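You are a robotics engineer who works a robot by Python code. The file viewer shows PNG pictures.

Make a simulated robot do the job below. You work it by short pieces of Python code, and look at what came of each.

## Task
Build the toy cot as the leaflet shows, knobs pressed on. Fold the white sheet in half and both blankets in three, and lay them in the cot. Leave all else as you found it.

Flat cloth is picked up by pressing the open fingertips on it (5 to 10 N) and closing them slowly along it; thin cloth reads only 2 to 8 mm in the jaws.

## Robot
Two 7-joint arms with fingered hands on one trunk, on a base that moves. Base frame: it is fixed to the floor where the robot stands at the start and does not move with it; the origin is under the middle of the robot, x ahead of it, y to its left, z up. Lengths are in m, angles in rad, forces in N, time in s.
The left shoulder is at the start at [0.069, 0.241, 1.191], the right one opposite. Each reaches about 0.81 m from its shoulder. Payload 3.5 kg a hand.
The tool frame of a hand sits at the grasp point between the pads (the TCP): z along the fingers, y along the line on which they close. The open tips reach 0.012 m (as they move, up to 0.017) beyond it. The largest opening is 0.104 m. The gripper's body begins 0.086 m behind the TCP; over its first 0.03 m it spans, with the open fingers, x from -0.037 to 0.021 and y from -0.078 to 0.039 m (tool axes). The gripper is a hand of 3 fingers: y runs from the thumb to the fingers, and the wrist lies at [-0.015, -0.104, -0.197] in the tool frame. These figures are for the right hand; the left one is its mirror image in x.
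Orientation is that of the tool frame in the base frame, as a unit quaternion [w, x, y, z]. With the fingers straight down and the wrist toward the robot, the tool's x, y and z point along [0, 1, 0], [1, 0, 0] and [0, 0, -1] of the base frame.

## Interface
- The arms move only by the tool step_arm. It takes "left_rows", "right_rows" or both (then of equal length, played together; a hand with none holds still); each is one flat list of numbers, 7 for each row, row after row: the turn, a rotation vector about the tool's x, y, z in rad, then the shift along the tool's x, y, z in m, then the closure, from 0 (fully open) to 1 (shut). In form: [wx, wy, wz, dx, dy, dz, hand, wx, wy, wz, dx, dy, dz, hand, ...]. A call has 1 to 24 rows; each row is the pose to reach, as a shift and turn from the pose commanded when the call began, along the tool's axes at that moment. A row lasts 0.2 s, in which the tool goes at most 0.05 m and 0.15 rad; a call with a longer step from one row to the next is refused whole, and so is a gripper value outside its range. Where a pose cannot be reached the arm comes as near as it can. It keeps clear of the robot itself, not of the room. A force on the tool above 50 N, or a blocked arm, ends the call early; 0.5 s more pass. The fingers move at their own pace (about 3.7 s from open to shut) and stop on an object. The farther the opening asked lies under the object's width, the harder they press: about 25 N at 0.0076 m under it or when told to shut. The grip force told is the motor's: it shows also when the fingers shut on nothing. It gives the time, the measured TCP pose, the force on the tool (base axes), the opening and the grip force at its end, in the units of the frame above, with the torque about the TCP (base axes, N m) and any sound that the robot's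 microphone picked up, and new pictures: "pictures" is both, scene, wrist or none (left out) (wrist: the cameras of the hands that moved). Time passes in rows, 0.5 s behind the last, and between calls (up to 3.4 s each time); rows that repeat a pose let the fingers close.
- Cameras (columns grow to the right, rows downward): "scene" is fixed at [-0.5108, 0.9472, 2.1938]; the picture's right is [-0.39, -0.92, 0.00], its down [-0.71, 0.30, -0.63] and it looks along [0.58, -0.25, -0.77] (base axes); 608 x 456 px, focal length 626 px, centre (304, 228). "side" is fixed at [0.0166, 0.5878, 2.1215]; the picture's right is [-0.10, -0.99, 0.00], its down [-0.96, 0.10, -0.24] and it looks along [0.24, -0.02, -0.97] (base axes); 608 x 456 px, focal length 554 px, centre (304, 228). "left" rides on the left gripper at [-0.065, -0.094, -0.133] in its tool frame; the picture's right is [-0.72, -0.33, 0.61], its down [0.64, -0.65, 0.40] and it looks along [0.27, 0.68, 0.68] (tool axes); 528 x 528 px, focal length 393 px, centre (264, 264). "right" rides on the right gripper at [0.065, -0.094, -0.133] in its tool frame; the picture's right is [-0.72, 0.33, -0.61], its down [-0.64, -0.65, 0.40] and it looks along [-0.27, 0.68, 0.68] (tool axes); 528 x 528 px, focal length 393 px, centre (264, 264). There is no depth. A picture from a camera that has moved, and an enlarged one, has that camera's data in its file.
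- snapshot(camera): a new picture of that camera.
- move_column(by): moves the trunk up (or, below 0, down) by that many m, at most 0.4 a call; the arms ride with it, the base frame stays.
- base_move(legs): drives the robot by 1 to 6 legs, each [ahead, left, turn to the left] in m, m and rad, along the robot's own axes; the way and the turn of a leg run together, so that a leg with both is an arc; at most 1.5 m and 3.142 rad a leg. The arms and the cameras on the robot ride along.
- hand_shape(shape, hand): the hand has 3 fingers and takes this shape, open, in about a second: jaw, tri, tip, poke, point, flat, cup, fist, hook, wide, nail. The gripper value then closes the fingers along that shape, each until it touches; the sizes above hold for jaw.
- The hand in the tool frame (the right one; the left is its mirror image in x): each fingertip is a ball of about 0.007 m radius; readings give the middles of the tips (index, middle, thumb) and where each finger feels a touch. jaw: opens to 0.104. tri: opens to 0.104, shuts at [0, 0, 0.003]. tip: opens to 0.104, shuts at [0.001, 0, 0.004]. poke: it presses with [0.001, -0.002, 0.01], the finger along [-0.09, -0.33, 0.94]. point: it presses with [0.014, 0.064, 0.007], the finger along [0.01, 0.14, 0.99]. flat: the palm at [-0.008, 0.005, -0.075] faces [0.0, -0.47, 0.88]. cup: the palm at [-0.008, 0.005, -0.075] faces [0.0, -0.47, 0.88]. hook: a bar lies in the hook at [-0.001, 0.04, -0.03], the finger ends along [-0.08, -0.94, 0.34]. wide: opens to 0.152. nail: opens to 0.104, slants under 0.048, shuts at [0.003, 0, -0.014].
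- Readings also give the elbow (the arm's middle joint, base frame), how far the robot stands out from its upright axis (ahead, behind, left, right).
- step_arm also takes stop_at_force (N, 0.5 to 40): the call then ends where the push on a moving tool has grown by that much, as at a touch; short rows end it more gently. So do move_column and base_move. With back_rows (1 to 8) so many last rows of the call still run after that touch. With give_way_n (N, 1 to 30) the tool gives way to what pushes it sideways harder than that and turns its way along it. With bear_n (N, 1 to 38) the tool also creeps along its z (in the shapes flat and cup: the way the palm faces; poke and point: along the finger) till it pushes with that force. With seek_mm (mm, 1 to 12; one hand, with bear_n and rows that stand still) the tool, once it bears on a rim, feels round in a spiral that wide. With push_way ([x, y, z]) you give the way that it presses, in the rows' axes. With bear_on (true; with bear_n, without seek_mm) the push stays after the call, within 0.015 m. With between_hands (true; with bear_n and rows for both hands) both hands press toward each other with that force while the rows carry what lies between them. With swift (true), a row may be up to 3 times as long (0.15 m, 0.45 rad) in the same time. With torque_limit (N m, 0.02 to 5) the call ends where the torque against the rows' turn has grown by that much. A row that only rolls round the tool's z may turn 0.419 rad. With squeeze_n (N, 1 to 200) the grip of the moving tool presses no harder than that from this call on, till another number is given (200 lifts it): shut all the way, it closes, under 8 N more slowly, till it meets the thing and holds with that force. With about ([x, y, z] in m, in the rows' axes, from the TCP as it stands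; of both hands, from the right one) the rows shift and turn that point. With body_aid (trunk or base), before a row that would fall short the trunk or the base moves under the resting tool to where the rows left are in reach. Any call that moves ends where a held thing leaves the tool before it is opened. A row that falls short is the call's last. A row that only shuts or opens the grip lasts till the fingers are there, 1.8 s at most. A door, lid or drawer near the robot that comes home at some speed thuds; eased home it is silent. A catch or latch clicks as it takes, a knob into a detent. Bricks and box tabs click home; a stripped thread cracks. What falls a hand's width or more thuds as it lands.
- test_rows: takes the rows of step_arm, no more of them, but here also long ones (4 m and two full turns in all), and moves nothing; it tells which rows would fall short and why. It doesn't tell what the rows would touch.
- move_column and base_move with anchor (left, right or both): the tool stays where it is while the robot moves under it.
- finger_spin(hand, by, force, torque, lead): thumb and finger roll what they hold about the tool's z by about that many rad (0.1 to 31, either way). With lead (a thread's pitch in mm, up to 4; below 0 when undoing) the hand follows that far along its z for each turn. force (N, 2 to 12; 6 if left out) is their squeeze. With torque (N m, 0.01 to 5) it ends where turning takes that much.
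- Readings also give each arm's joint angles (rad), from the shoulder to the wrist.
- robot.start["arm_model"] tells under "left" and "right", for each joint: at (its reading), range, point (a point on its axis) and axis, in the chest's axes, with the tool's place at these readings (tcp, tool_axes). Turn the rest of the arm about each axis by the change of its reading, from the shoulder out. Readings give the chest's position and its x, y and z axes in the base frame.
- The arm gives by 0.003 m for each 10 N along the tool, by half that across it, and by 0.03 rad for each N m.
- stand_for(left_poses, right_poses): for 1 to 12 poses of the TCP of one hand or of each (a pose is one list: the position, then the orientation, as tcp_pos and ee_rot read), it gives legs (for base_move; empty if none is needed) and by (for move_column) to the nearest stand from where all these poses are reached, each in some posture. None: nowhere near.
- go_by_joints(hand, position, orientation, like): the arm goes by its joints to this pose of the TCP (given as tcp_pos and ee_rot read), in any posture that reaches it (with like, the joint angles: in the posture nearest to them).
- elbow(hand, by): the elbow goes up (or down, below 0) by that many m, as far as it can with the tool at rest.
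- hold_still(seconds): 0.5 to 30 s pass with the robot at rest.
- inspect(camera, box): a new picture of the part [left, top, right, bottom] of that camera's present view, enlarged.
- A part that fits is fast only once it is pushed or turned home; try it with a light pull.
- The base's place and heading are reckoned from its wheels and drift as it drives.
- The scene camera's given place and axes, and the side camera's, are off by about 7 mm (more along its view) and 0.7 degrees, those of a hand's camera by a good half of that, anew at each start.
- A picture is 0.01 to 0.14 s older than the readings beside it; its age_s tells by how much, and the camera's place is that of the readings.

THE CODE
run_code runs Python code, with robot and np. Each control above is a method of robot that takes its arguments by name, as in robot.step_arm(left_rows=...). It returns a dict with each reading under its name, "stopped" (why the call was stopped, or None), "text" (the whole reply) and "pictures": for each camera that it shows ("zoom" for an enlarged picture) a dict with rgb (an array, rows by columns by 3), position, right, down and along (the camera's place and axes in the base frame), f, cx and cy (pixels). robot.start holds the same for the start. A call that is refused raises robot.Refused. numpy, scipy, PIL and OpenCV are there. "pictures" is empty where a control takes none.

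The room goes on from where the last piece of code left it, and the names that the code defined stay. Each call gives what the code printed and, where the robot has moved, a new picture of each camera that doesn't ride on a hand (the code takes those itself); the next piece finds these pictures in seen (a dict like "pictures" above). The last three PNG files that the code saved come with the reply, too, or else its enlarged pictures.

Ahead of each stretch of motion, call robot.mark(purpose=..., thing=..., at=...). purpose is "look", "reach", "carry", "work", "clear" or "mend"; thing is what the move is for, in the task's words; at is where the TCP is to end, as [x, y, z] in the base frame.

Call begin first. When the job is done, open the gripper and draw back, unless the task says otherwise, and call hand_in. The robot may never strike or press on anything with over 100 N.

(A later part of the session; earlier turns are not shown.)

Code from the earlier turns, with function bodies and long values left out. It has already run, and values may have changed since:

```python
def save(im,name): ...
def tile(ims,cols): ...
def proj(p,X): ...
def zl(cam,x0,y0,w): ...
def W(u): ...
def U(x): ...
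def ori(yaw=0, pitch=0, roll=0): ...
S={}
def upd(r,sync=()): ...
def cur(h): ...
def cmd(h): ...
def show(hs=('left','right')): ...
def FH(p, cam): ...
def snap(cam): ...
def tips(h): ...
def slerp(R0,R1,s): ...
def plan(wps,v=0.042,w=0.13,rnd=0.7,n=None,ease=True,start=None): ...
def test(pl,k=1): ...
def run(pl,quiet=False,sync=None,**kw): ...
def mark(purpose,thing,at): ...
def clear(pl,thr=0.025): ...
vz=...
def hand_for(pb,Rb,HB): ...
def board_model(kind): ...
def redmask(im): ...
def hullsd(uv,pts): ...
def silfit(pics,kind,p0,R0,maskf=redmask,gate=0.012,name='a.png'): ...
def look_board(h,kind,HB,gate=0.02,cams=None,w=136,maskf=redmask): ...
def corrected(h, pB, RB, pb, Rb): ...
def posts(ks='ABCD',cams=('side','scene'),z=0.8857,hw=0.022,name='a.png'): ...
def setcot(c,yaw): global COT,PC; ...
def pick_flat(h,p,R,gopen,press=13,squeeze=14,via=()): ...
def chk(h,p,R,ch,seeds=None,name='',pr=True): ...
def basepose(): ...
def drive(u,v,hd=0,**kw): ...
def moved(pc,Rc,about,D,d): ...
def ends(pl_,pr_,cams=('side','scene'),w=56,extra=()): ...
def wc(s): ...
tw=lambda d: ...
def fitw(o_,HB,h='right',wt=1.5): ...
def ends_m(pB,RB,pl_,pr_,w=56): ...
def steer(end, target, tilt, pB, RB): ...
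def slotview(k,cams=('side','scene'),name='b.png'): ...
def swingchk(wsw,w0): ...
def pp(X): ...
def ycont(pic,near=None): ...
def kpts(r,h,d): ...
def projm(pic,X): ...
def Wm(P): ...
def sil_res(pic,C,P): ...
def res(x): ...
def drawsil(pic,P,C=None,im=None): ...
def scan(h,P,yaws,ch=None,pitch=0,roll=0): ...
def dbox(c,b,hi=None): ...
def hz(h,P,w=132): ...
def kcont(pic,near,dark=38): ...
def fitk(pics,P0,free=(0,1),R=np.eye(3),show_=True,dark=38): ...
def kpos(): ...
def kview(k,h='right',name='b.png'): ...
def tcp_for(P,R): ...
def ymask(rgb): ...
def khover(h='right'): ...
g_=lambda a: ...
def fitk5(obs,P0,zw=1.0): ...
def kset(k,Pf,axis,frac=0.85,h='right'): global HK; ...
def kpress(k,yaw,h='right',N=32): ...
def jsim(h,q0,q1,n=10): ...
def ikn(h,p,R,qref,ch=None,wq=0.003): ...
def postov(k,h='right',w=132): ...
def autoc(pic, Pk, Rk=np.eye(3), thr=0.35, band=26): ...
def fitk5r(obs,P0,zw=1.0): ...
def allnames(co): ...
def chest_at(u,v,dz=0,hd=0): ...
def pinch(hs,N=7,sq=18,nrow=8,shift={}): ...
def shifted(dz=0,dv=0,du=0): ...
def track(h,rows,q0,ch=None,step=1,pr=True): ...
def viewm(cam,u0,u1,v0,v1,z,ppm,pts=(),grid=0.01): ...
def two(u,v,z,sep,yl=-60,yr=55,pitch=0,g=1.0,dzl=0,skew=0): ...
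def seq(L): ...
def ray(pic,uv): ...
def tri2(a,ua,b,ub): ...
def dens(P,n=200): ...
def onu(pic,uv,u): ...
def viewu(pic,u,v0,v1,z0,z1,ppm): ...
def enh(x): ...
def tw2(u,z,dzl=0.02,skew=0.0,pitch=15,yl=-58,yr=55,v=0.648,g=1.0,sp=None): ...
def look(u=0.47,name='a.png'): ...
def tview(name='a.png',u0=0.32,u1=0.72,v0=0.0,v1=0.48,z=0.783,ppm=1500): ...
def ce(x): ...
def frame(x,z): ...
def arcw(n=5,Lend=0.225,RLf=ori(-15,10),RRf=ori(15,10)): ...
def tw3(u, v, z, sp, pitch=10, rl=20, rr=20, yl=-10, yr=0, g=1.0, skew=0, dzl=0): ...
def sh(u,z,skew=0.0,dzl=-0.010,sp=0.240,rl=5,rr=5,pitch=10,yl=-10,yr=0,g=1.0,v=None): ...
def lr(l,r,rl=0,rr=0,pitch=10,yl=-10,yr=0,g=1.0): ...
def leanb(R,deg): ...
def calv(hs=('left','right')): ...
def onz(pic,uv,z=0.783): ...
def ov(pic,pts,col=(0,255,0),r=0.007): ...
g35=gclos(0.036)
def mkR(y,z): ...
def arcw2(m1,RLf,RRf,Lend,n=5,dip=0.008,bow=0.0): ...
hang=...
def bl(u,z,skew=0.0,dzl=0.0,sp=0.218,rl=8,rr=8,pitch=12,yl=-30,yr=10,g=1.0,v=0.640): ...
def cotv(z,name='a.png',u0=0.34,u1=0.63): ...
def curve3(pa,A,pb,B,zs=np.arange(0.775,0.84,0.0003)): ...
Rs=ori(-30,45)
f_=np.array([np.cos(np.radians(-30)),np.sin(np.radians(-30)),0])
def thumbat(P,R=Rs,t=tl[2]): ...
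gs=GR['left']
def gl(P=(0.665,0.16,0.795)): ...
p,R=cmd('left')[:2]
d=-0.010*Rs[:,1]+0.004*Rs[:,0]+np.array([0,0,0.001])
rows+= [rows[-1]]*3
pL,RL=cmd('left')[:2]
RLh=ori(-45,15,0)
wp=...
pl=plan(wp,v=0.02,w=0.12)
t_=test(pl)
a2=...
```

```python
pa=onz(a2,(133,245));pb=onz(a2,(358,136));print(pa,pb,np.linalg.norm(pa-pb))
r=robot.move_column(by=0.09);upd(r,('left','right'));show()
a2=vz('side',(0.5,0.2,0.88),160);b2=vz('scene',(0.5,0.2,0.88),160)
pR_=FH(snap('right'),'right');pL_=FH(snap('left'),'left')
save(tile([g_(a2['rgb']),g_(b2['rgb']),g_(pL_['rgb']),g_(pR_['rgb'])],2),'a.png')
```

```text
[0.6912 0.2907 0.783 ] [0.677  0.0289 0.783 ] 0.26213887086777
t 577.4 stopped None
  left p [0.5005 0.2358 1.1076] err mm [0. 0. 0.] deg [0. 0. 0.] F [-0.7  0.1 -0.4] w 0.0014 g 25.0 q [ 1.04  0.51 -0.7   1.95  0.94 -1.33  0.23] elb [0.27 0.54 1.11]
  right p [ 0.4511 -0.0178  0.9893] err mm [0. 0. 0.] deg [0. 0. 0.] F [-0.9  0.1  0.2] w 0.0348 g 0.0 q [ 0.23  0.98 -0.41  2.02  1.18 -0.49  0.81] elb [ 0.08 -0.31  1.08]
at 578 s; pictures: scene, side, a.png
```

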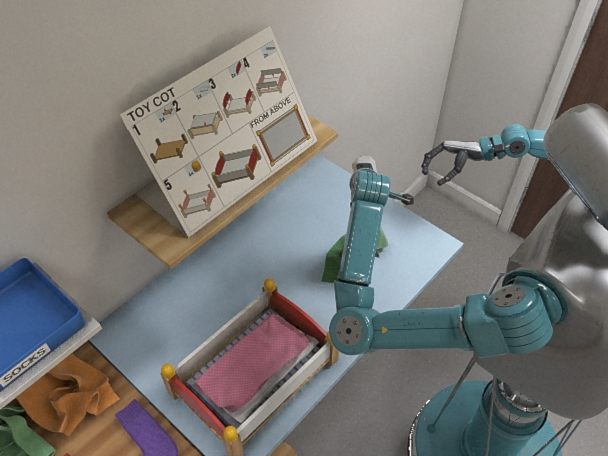

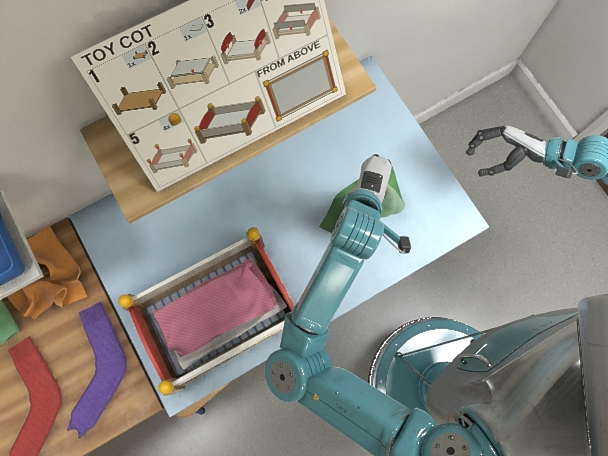

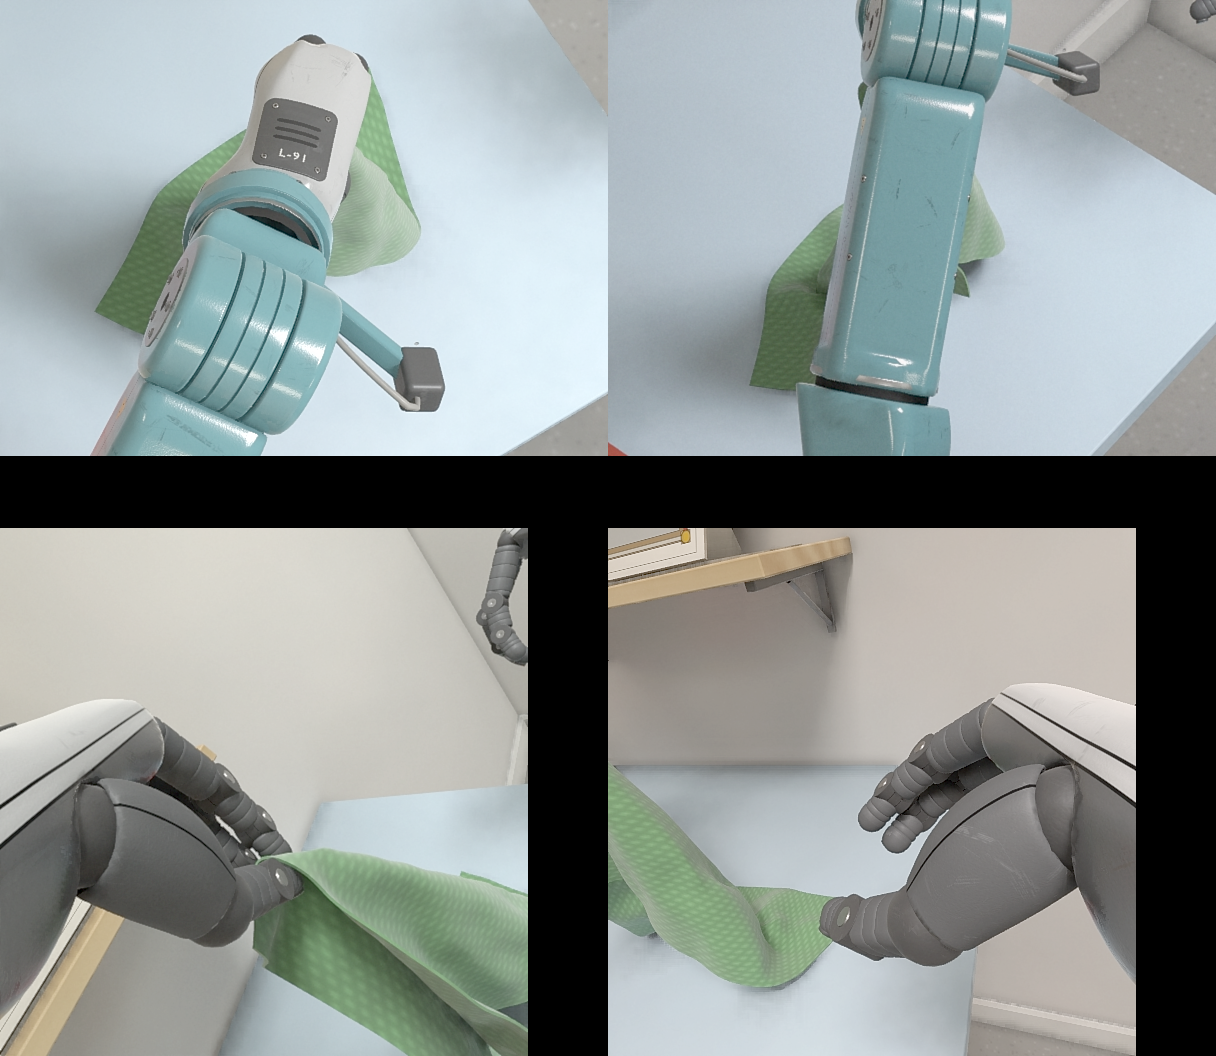

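```python
for z in (0.84,0.86,0.88,0.9,0.92):
    P=onz(b2,(968-608,296),z);print(P,proj(pR_,W(P)),proj(pL_,W(P)),proj(a2,W(P)))
b3=vz('scene',(0.47,0.23,0.88),70);c3=FH(zl('right',0,300,176),'right');d3=FH(zl('left',328,328,200),'left');a3=vz('side',(0.47,0.22,0.88),80)
save(tile([g_(a3['rgb']),g_(b3['rgb']),g_(d3['rgb']),g_(c3['rgb'])],2),'a.png')
```

```text
[0.4509 0.1954 0.84  ] [ 50.9249 446.2822] [599.3117 474.9612] [345.4274 308.3531]
[0.4432 0.2084 0.86  ] [ 19.7668 437.9663] [604.749  490.4615] [339.0074 320.9753]
[0.4354 0.2214 0.88  ] [-13.9602 428.9648] [611.1504 508.7106] [332.3612 334.0421]
[0.4276 0.2344 0.9   ] [-50.5875 419.1892] [618.7975 530.5106] [325.4769 347.5771]
[0.4199 0.2474 0.92  ] [-90.5058 408.5352] [628.093  557.0097] [318.3413 361.6062]
at 579 s; pictures: a.png
```

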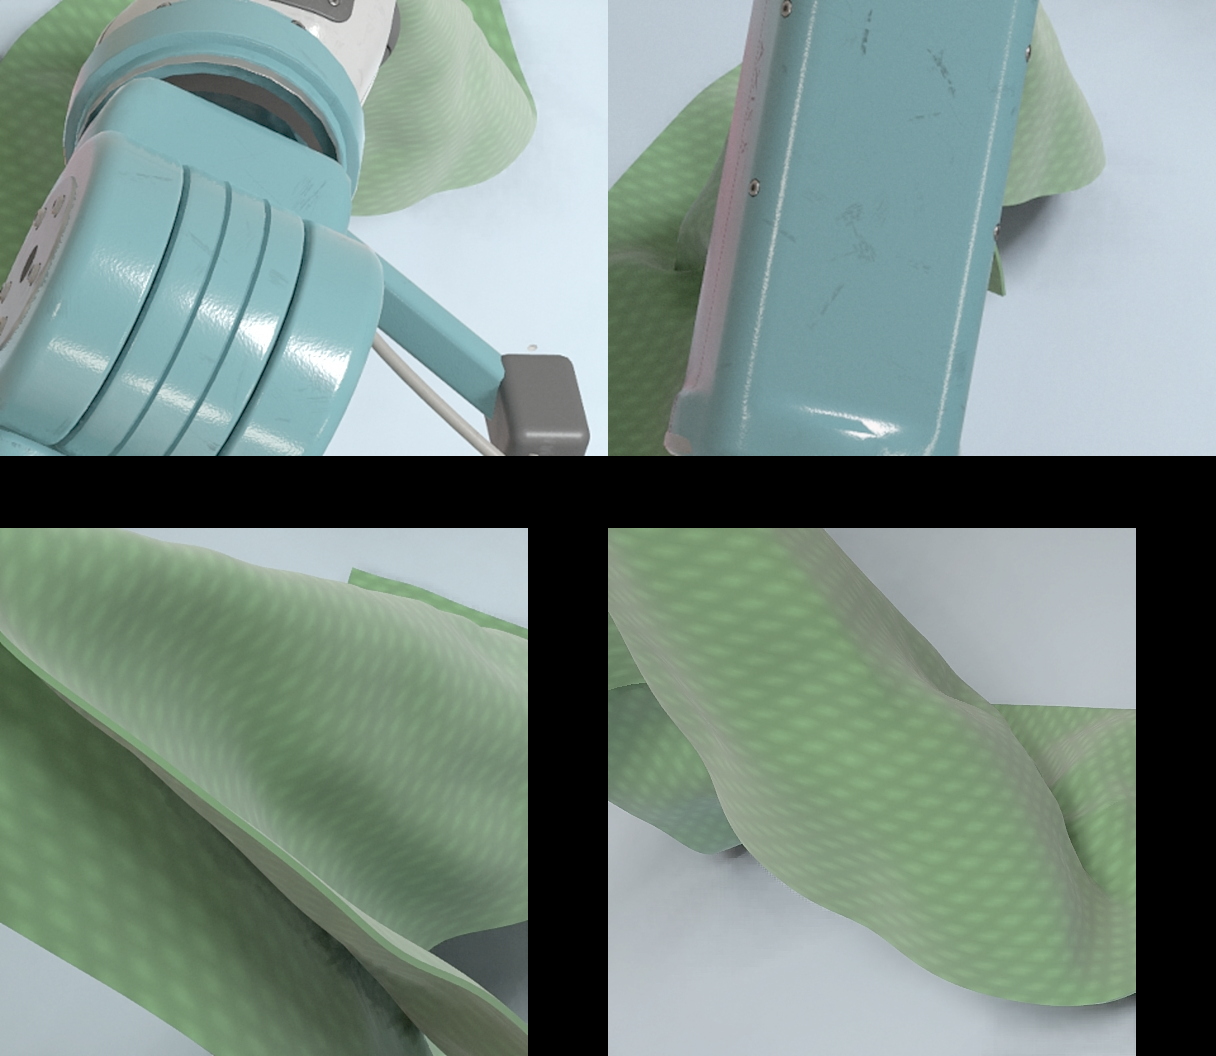

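```python
H0=np.array([0.433,0.226,0.886])
Rg=mkR((0.62,-0.78,0),(0.62,0.5,-0.6));print(Rg)
Pg=H0+[0.017,0,0.012];pR,RR=cmd('right')[:2]
for dv,du in [(0,0),(0.14,-0.03)]:
    ch=shifted(0,dv,du);print('---',dv)
    rows=[(pR+[du,dv,0],RR,1),(Pg-0.1*Rg[:,2]+[0,-0.04,0],slerp(RR,Rg,0.6),1),(Pg-0.04*Rg[:,2],Rg,1),(Pg,Rg,1)]
    track('right',rows,S['right_joint angles'],ch)
    track('left',[(cmd('left')[0],cmd('left')[1],1)],S['left_joint angles'],ch)
pl=plan({'right':[(Pg-0.1*Rg[:,2]+[0,-0.04,0],slerp(RR,Rg,0.6),g35),(Pg-0.04*Rg[:,2],Rg,g35),(Pg,Rg,g35)]},v=0.035,w=0.13);print(len(pl['right']));test(pl);clear(pl,0.04)
```

```text
[[ 0.471   0.6258  0.6217]
 [ 0.3744 -0.78    0.5014]
 [ 0.7987 -0.0034 -0.6017]]
--- 0
0 [ 0.451 -0.018  0.989] e 0.0 [ 0.23  0.98 -0.41  2.02  1.17 -0.49  0.81] elb [ 0.08 -0.31  1.08] m 0.49 4
1 [0.388 0.136 0.958] e 0.0005 [-0.26 -0.11 -0.43  2.3  -0.28 -0.9   1.14] elb [-0.05 -0.02  0.97] m 0.21 4
2 [0.425 0.206 0.922] e 0.0003 [-0.17 -0.38 -0.61  1.87 -1.04 -0.9   1.78] elb [-0.02  0.06  0.98] m 0.02 2
3 [0.45  0.226 0.898] e 0.0001 [-0.05 -0.38 -0.6   1.67 -1.07 -0.89  1.92] elb [0.02 0.06 0.98] m 0.02 2
0 [0.5   0.236 1.108] e 0.0 [ 1.04  0.51 -0.69  1.95  0.94 -1.33  0.23] elb [0.27 0.54 1.11] m 0.56 4
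--- 0.14
0 [0.421 0.122 0.989] e 0.0 [ 0.23  0.98 -0.41  2.02  1.17 -0.49  0.81] elb [ 0.05 -0.17  1.08] m 0.49 4
1 [0.388 0.136 0.958] e 0.0003 [-0.18  0.32 -0.1   2.32  0.23 -0.88  1.19] elb [-0.05 -0.02  0.97] m 0.19 4
2 [0.425 0.206 0.922] e 0.0002 [-0.14 -0.23 -0.26  2.1  -0.5  -0.86  1.38] elb [-0.04  0.15  0.96] m 0.17 2
3 [0.45  0.226 0.898] e 0.0 [-0.08 -0.28 -0.25  1.92 -0.57 -0.77  1.43] elb [-0.02  0.16  0.97] m 0.12 2
0 [0.5   0.236 1.108] e 0.0001 [ 1.18  0.12 -0.87  1.6   0.72 -1.28  0.31] elb [0.28 0.56 1.13] m 0.52 2
11
test: every row is in reach
right fingertips at the last pose, as now bent (base frame): [[0.328, 0.384, 0.902], [0.323, 0.375, 0.888], [0.28, 0.403, 0.898]]
rows 11 close: {}
at 579 s; pictures: scene, side
```

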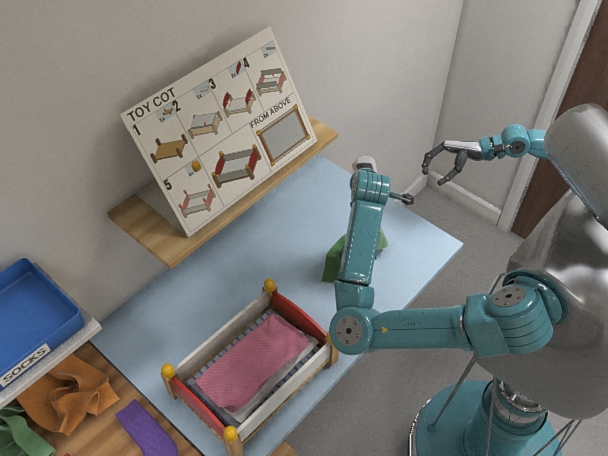

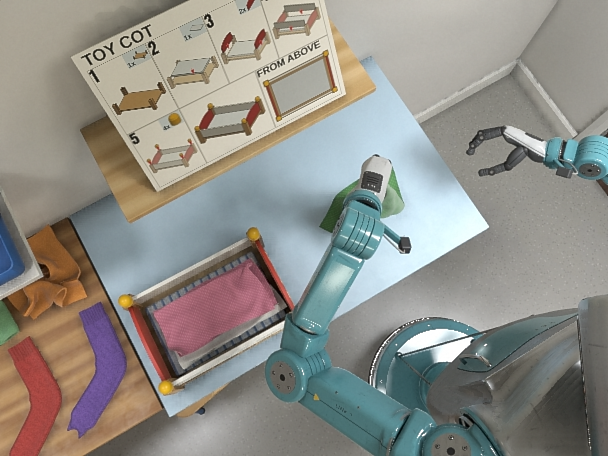

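```python
Rg=mkR((0.78,-0.62,0),(0.52,0.66,-0.52))
wp={'left':[(np.array([0.515,0.205,1.118]),ori(-12,15),1.0)],'right':[(np.array([0.395,0.075,0.965]),slerp(RR,Rg,0.85),g35)]}
pl=plan(wp,v=0.02,w=0.09);print(len(pl['right']));t_=test(pl);clear(pl,0.04)
if t_.startswith('every'):
    mark('reach','green blanket',(0.45,0.18,0.9))
    run(pl)
    a2=vz('side',(0.48,0.18,0.9),130);b2=vz('scene',(0.48,0.18,0.9),130)
    pR_=FH(snap('right'),'right');pL_=FH(snap('left'),'left')
    save(tile([g_(a2['rgb']),g_(b2['rgb']),g_(pL_['rgb']),g_(pR_['rgb'])],2),'a.png')
```

```text
8
test: every row is in reach
left fingertips at the last pose, as now bent (base frame): [[0.38, 0.394, 1.118], [0.365, 0.406, 1.116], [0.366, 0.392, 1.117]]
right fingertips at the last pose, as now bent (base frame): [[0.34, 0.232, 0.969], [0.339, 0.223, 0.955], [0.289, 0.235, 0.964]]
rows 8 close: {}
t 581.7 stopped None
  left p [0.5146 0.2051 1.1191] err mm [-0.4  0.1  1.1] deg [0.1 0.3 0. ] F [-0.3 -0.2 -1.1] w 0.0014 g 25.3 q [ 1.13  0.26 -0.85  1.95  0.39 -1.7   0.82] elb [0.3  0.47 1.12]
  right p [0.3943 0.0756 0.9654] err mm [-0.7  0.6  0.4] deg [ 0.1  0.1 -0.2] F [-1.1  0.1  1.4] w 0.0348 g 0.0 q [-0.21  0.2  -0.35  2.37 -0.11 -0.89  1.39] elb [-0.03 -0.12  0.96]
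  | left joints allow a turn about the tool's z of: [3.491, -0.524]
  | right joints allow a turn about the tool's z of: [0.349, -5.585]
at 582 s; pictures: scene, side, a.png
```

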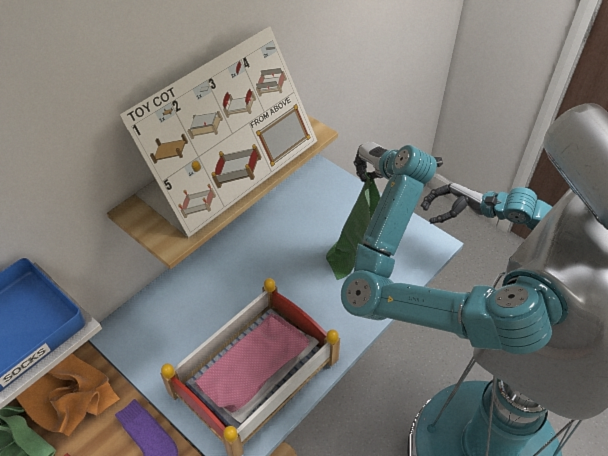

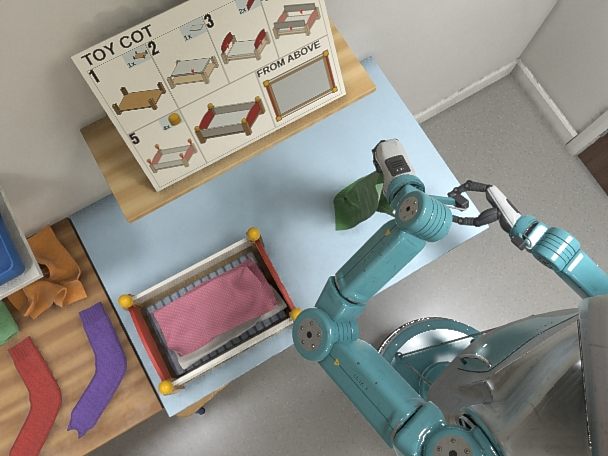

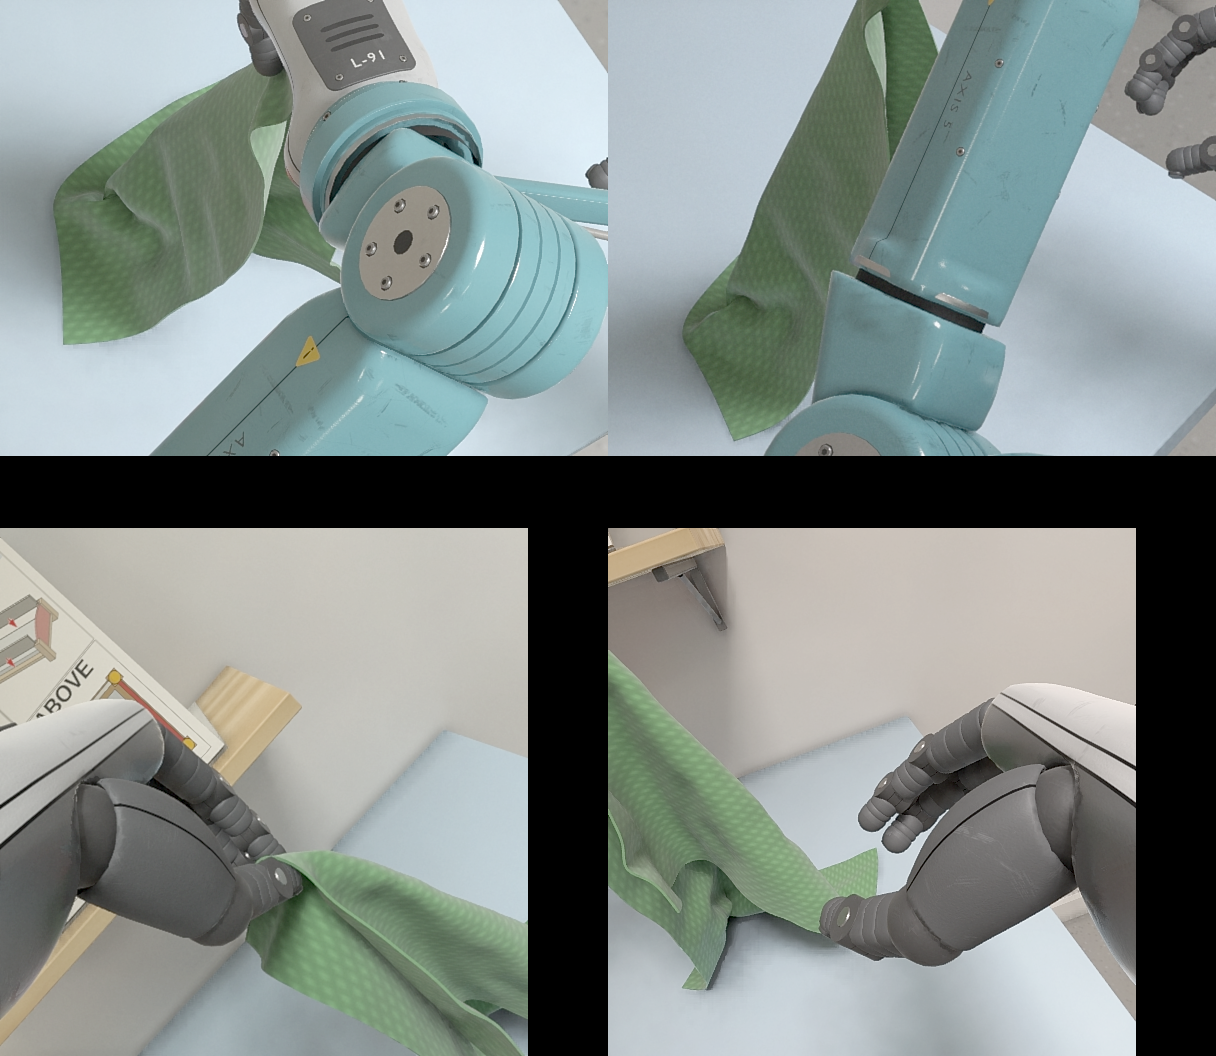

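```python
c3=FH(zl('right',0,260,150),'right');d3=FH(zl('left',396,396,132),'left');a3=vz('side',(0.455,0.19,0.9),60)
save(tile([g_(a3['rgb']),g_(c3['rgb']),g_(d3['rgb'])],2),'a.png')
o,d=ray(pR_,(72,382))
for t in (0.25,0.28,0.3,0.32,0.35):
    P=U(o+d/np.linalg.norm(d)*t);print(P,np.linalg.norm(P-cur('left')[0]).round(3),proj(a3,W(P)),proj(d3,W(P)))
```

```text
[0.4364 0.1841 0.9419] 0.195 [407.3618 239.9825] [855.7271 720.48  ]
[0.4562 0.1984 0.9244] 0.203 [292.2391 218.0752] [653.9307 656.8917]
[0.4693 0.208  0.9128] 0.211 [217.4486 203.8429] [545.555  622.7413]
[0.4825 0.2175 0.9011] 0.221 [144.169  189.8981] [452.8191 593.5192]
[0.5023 0.2318 0.8837] 0.237 [ 36.984  169.5013] [336.3574 556.8209]
at 583 s; pictures: a.png
```

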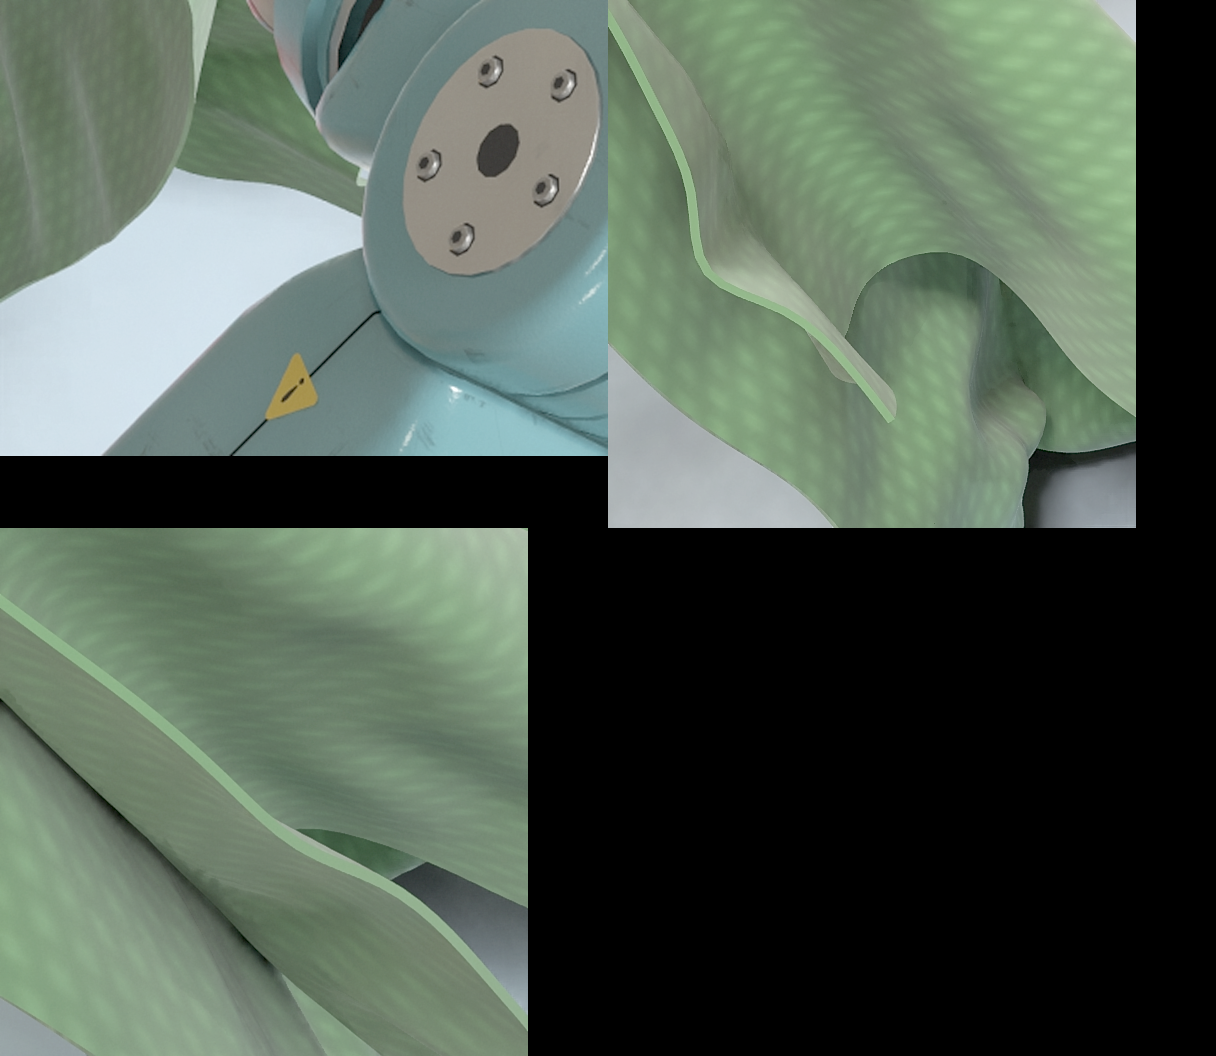

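```python
robot.hold_still(seconds=6)
c3=FH(zl('right',0,260,150),'right');d3=FH(zl('left',396,396,132),'left');a3=vz('side',(0.455,0.19,0.9),60)
save(tile([g_(a3['rgb']),g_(c3['rgb']),g_(d3['rgb'])],2),'a.png')
```

```text
at 589 s; pictures: scene, side, a.png
```

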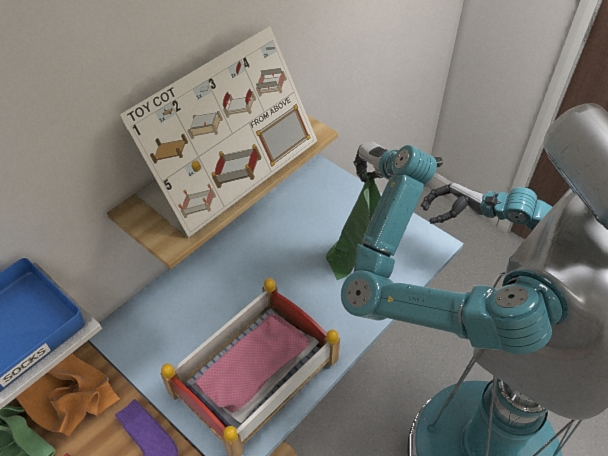

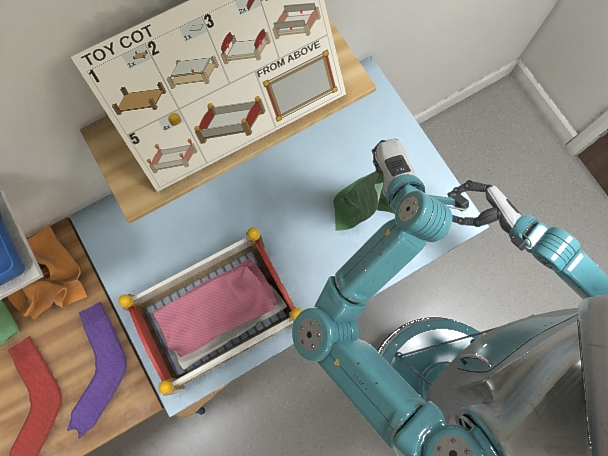

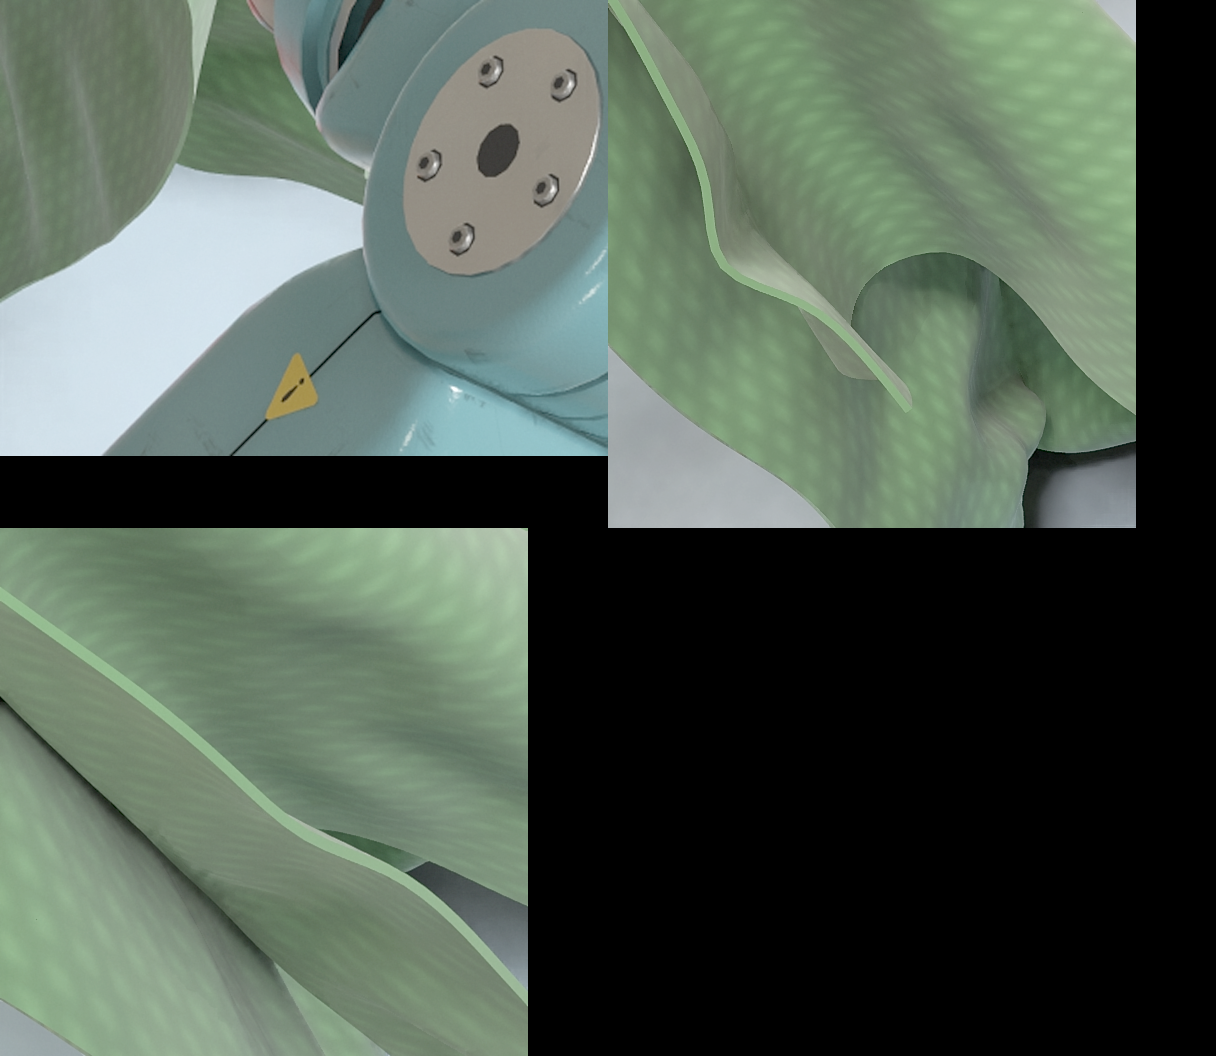

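```python
zs=np.arange(0.85,1.08,0.0004)
A=[(10,10),(50,85),(90,165),(103,220),(115,265),(150,283),(190,300),(225,325),(260,365),(300,410)]
Bl=[(0,593),(80,650),(160,708),(230,768),(280,815),(330,843),(400,872),(450,912),(490,958),(527,1000),(560,1037),(620,1105)]
Bl=[(x,y-528) for x,y in Bl]
Et=curve3(c3,A,d3,Bl,zs)
print()
A2=[(300,410),(303,395),(265,380),(235,374),(243,320),(255,285),(290,260),(330,252)]
Bs=[(178,165),(220,173),(270,177),(315,185),(362,203),(400,222),(440,245)]
Eb=curve3(c3,A2,a3,Bs,np.arange(0.83,0.98,0.0004))
```

```text
(10, 10) [0.4628 0.1859 1.01  ] 1.9
(50, 85) [0.4594 0.1867 0.9984] 1.4
(90, 165) [0.4564 0.1884 0.9852] 0.9
(103, 220) [0.4514 0.1894 0.9784] 1.1
(115, 265) [0.4503 0.1921 0.9708] 20.4
(150, 283) [0.4529 0.1918 0.9636] 9.2
(190, 300) [0.4571 0.1916 0.9548] 1.1
(225, 325) [0.4606 0.1923 0.9448] 0.1
(260, 365) [0.462  0.1934 0.9328] 1.4
(300, 410) [0.4662 0.1963 0.916 ] 9.6

(300, 410) [0.4476 0.1838 0.9324] 0.7
(303, 395) [0.4601 0.1899 0.9244] 0.2
(265, 380) [0.4644 0.1962 0.9272] 0.2
(235, 374) [0.471  0.2043 0.9256] 0.2
(243, 320) [0.4617 0.19   0.9436] 31.2
(255, 285) [0.4656 0.1867 0.9468] 57.8
(290, 260) [0.4695 0.1812 0.9464] 86.0
(330, 252) [0.4731 0.1766 0.9424] 105.4
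at 589 s; pictures: none, as the robot has not moved
```

```python
print(tri2(c3,(115,265),d3,(290,822-528)),tri2(c3,(205,308),d3,(410,878-528)))
print(tri2(c3,(115,265),a3,(366,174)),tri2(d3,(290,822-528),a3,(366,174)))
o,d=ray(c3,(300,410));d=d/np.linalg.norm(d);print(U(o))
for t in (0.24,0.25,0.26,0.27,0.28,0.29):
    P=U(o+d*t);print(t,P,proj(a3,W(P)),proj(d3,W(P)))
```

```text
(array([0.4958, 0.2084, 0.9498]), np.float64(0.027173718278590997)) (array([0.4884, 0.2   , 0.936 ]), np.float64(0.02011883143051493))
(array([0.4493, 0.192 , 0.971 ]), np.float64(0.0009746420327099035)) (array([0.4535, 0.1987, 1.0305]), np.float64(0.034312641409695525))
[0.2717 0.0649 1.0875]
0.24 [0.4323 0.1734 0.9459] [461.9383 227.0504] [955.3714 690.476 ]
0.25 [0.439  0.1779 0.94  ] [423.3939 218.8786] [875.3764 665.8089]
0.26 [0.4457 0.1825 0.9341] [385.2579 210.7934] [802.7326 643.4087]
0.27 [0.4523 0.187  0.9282] [347.5237 202.7934] [736.4713 622.9765]
0.28 [0.459  0.1915 0.9223] [310.185  194.8773] [675.7867 604.2639]
0.29 [0.4657 0.196  0.9164] [273.2357 187.0437] [620.0032 587.0626]
at 589 s; pictures: none, as the robot has not moved
```

```python
H0=np.array([0.448,0.184,0.932]);G0=H0+0.016*np.array([0.64,0.77,0])+0.018*np.array([0,0.2,0.98])
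Rg=mkR((0.8,-0.6,0),(0.54,0.72,-0.43));zz=Rg[:,2];Pg=G0-0.003*zz
pl=plan({'right':[(Pg-0.08*zz,Rg,g35),(Pg-0.042*zz,Rg,g35)]},v=0.025);print(len(pl['right']));t_=test(pl);clear(pl,0.04)
if t_.startswith('every'):
    mark('reach','green blanket',Pg)
    run(pl)
    c4=hz('right',G0,220);a4=vz('side',G0,70);d4=FH(zl('left',396,396,132),'left');b4=vz('scene',G0,70)
    save(tile([ov(a4,[G0,H0],r=0.002),ov(b4,[G0,H0],r=0.002),ov(c4,[G0,H0],r=0.002),g_(d4['rgb'])],2),'a.png')
```

```text
6
test: every row is in reach
right fingertips at the last pose, as now bent (base frame): [[0.338, 0.33, 0.974], [0.336, 0.323, 0.959], [0.287, 0.337, 0.969]]
rows 6 close: {}
t 590.5 stopped None
  right p [0.4333 0.1689 0.9704] err mm [-0.5  1.5  1.4] deg [-0.2 -0.2  0.2] F [-1.4 -0.2  1.1] w 0.0348 g 0.0 q [ 0.01  0.09 -0.65  2.12 -0.51 -0.89  1.8 ] elb [ 0.03 -0.08  0.95]
  | right joints allow a turn about the tool's z of: [0.175, -5.585]
at 591 s; pictures: scene, side, a.png
```

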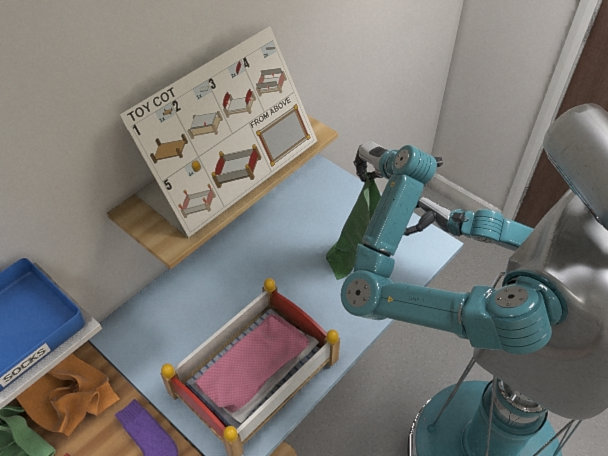

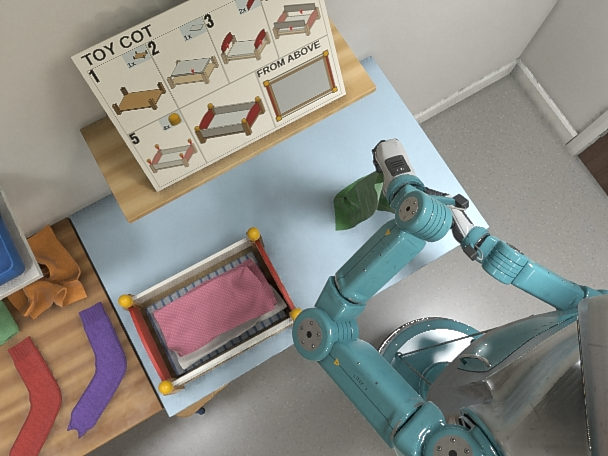

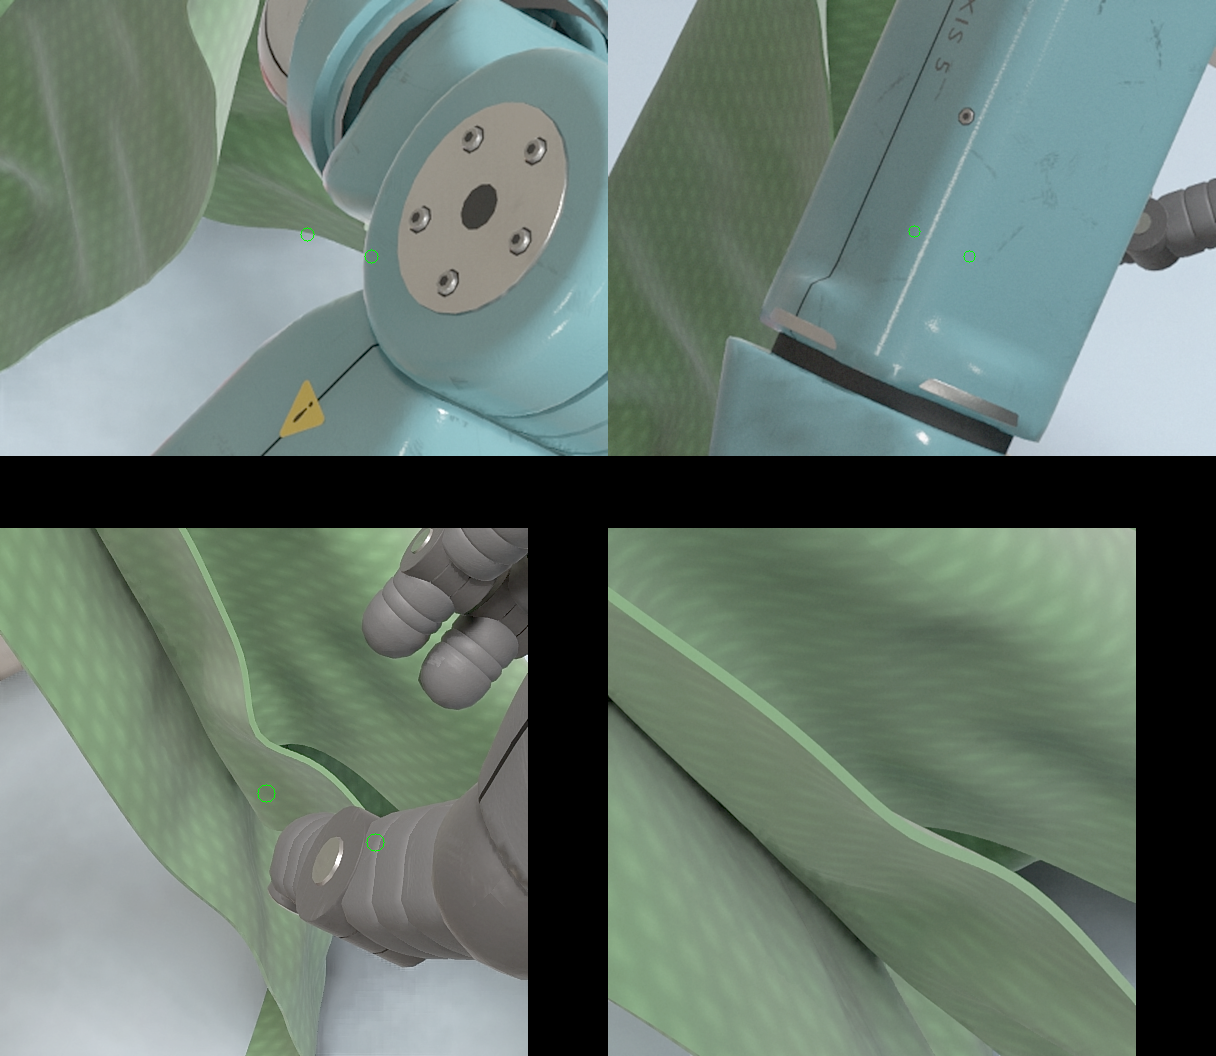

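```python
print(tri2(c3,(115,265),c4,(260,738-528)),tri2(c3,(205,308),c4,(315,767-528)),tri2(c3,(90,165),c4,(240,650-528)))
Bc=[(183,530),(215,595),(240,650),(250,705),(260,738),(285,751),(315,767),(340,787),(360,808),(385,838),(410,868)]
Bc=[(x,y-528) for x,y in Bc]
Et=curve3(c3,A[1:],c4,Bc,np.arange(0.89,1.03,0.0003))
print(tips('right'))
```

```text
(array([0.4493, 0.1917, 0.971 ]), np.float64(0.0006506583274246717)) (array([0.4505, 0.1862, 0.9568]), np.float64(0.0003075755932649157)) (array([0.4542, 0.1867, 0.987 ]), np.float64(0.001127830738331368))
(50, 85) [0.457  0.1852 0.9995] 1.1
(90, 165) [0.4544 0.1871 0.9863] 0.4
(103, 220) [0.4522 0.1899 0.9779] 0.5
(115, 265) [0.4495 0.1916 0.9713] 0.3
(150, 283) [0.4504 0.19   0.9653] 0.3
(190, 300) [0.4516 0.1878 0.9587] 0.3
(225, 325) [0.4497 0.185  0.953 ] 0.2
(260, 365) [0.4456 0.1824 0.9461] 0.5
(300, 410) [0.4429 0.1806 0.9365] 0.3
[[0.4575 0.1592 0.9744]
 [0.4529 0.1529 0.9589]
 [0.414  0.1868 0.9692]]
at 591 s; pictures: none, as the robot has not moved
```

```python
G1=np.array([0.4585,0.198,0.952]);Pg2=G1-0.003*zz
pl=plan({'right':[(Pg2,Rg,g35)]},v=0.012)
pl['right']=list(pl['right'])+[(Pg2,Rg,g35+(1-g35)*(i+1)/5) for i in range(5)]+[(Pg2,Rg,1.0)]*3
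t_=test(pl)
if t_.startswith('every'):
    run(pl,squeeze_n=25)
    c4=hz('right',G1,220);a4=vz('side',G0,70);d4=FH(zl('left',328,328,200),'left')
    save(tile([g_(a4['rgb']),g_(c4['rgb']),g_(d4['rgb'])],2),'a.png');print(np.array(S['right_fingertips']))
```

```text
test: every row is in reach
right fingertips at the last pose, as now bent (base frame): [[0.347, 0.365, 0.958], [0.345, 0.358, 0.943], [0.296, 0.373, 0.953]]
t 595.0 stopped None
  right p [0.4563 0.197  0.9542] err mm [-0.6  1.1  1. ] deg [-0.2 -0.2  0.2] F [-1.3  0.1  1.6] w 0.0037 g 25.3 q [ 0.16  0.11 -0.77  1.96 -0.57 -0.91  2.  ] elb [ 0.07 -0.08  0.95]
  | left_mean force: [-0.75, -0.14, -0.39]
  | right_mean force: [-1.26, -0.39, 1.17]
  | right joints allow a turn about the tool's z of: [0.349, -0.873]
[[ 0.008   0.0061  0.0029]
 [-0.0111  0.0068  0.0013]
 [-0.0007 -0.0018 -0.0001]]
at 595 s; pictures: scene, side, a.png
```

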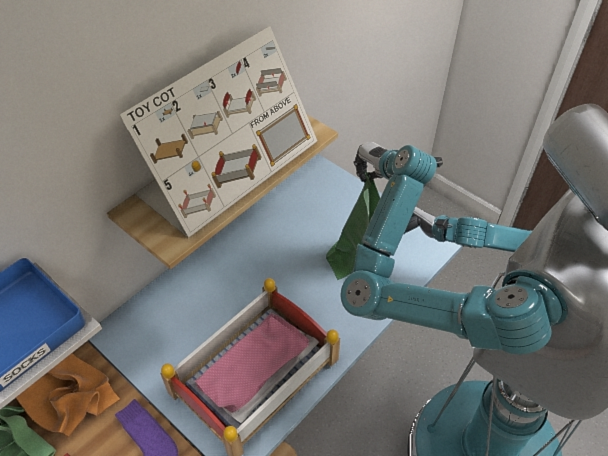

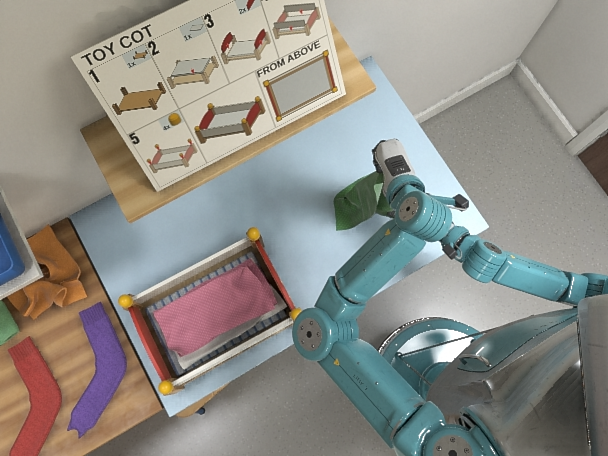

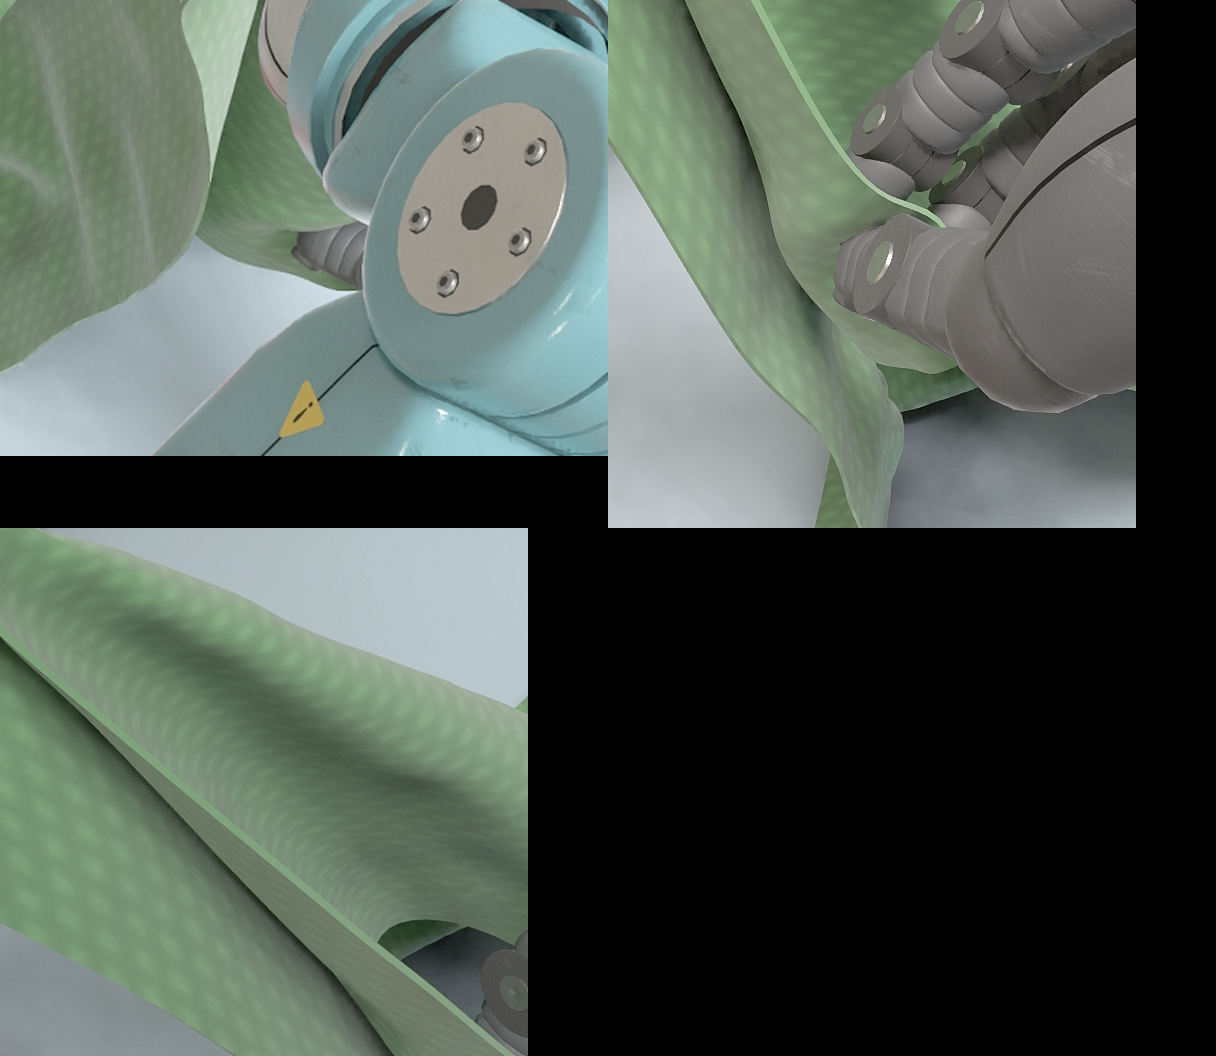

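```python
w_=tw3(0.49,0.175,1.16,0.19,rl=6,rr=8,yl=-10,yr=8,pitch=14)
wp=arcw2((0.49,0.175,1.16),w_['left'][1],w_['right'][1],0.19,bow=0.01,dip=0.012)
pl=plan(wp,v=0.024,w=0.11);t_=test(pl);clear(pl,0.04)
print([round(float(np.linalg.norm(a_[0]-b_[0])),3) for a_,b_ in zip(pl['left'],pl['right'])])
if t_.startswith('every'):
    mark('work','green blanket',w_['left'][0])
    run(pl)
    cl,cr,a3,b3=hang(0.49,0.175,1.16)
```

```text
test: every row is in reach
left fingertips at the last pose, as now bent (base frame): [[0.331, 0.445, 1.161], [0.314, 0.454, 1.157], [0.317, 0.441, 1.161]]
right fingertips at the last pose, as now bent (base frame): [[0.397, 0.283, 1.162], [0.412, 0.266, 1.158], [0.399, 0.271, 1.16]]
rows 13 close: {}
[0.174, 0.173, 0.173, 0.173, 0.173, 0.174, 0.175, 0.176, 0.178, 0.181, 0.184, 0.188, 0.19]
t 599.7 stopped None
  left p [0.4889 0.27   1.1613] err mm [-1.1  0.   1.3] deg [ 0.   0.4 -0.2] F [-0.4 -1.4 -0.9] w 0.0011 g 24.8 q [ 1.11  0.4  -0.63  2.12  0.59 -1.81  0.82] elb [0.29 0.51 1.13]
  right p [0.489  0.0813 1.1606] err mm [-1.   1.3  0.6] deg [-0.  -0.   0.1] F [-0.1  1.8  0.3] w 0.0013 g 24.8 q [ 1.18  0.45 -0.75  2.11  0.62 -1.75  0.97] elb [ 0.29 -0.18  1.14]
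  | left joints allow a turn about the tool's z of: [3.665, -2.443]
  | right joints allow a turn about the tool's z of: [1.92, -3.84]
at 600 s; pictures: scene, side, a.png, b.png, c.png
```

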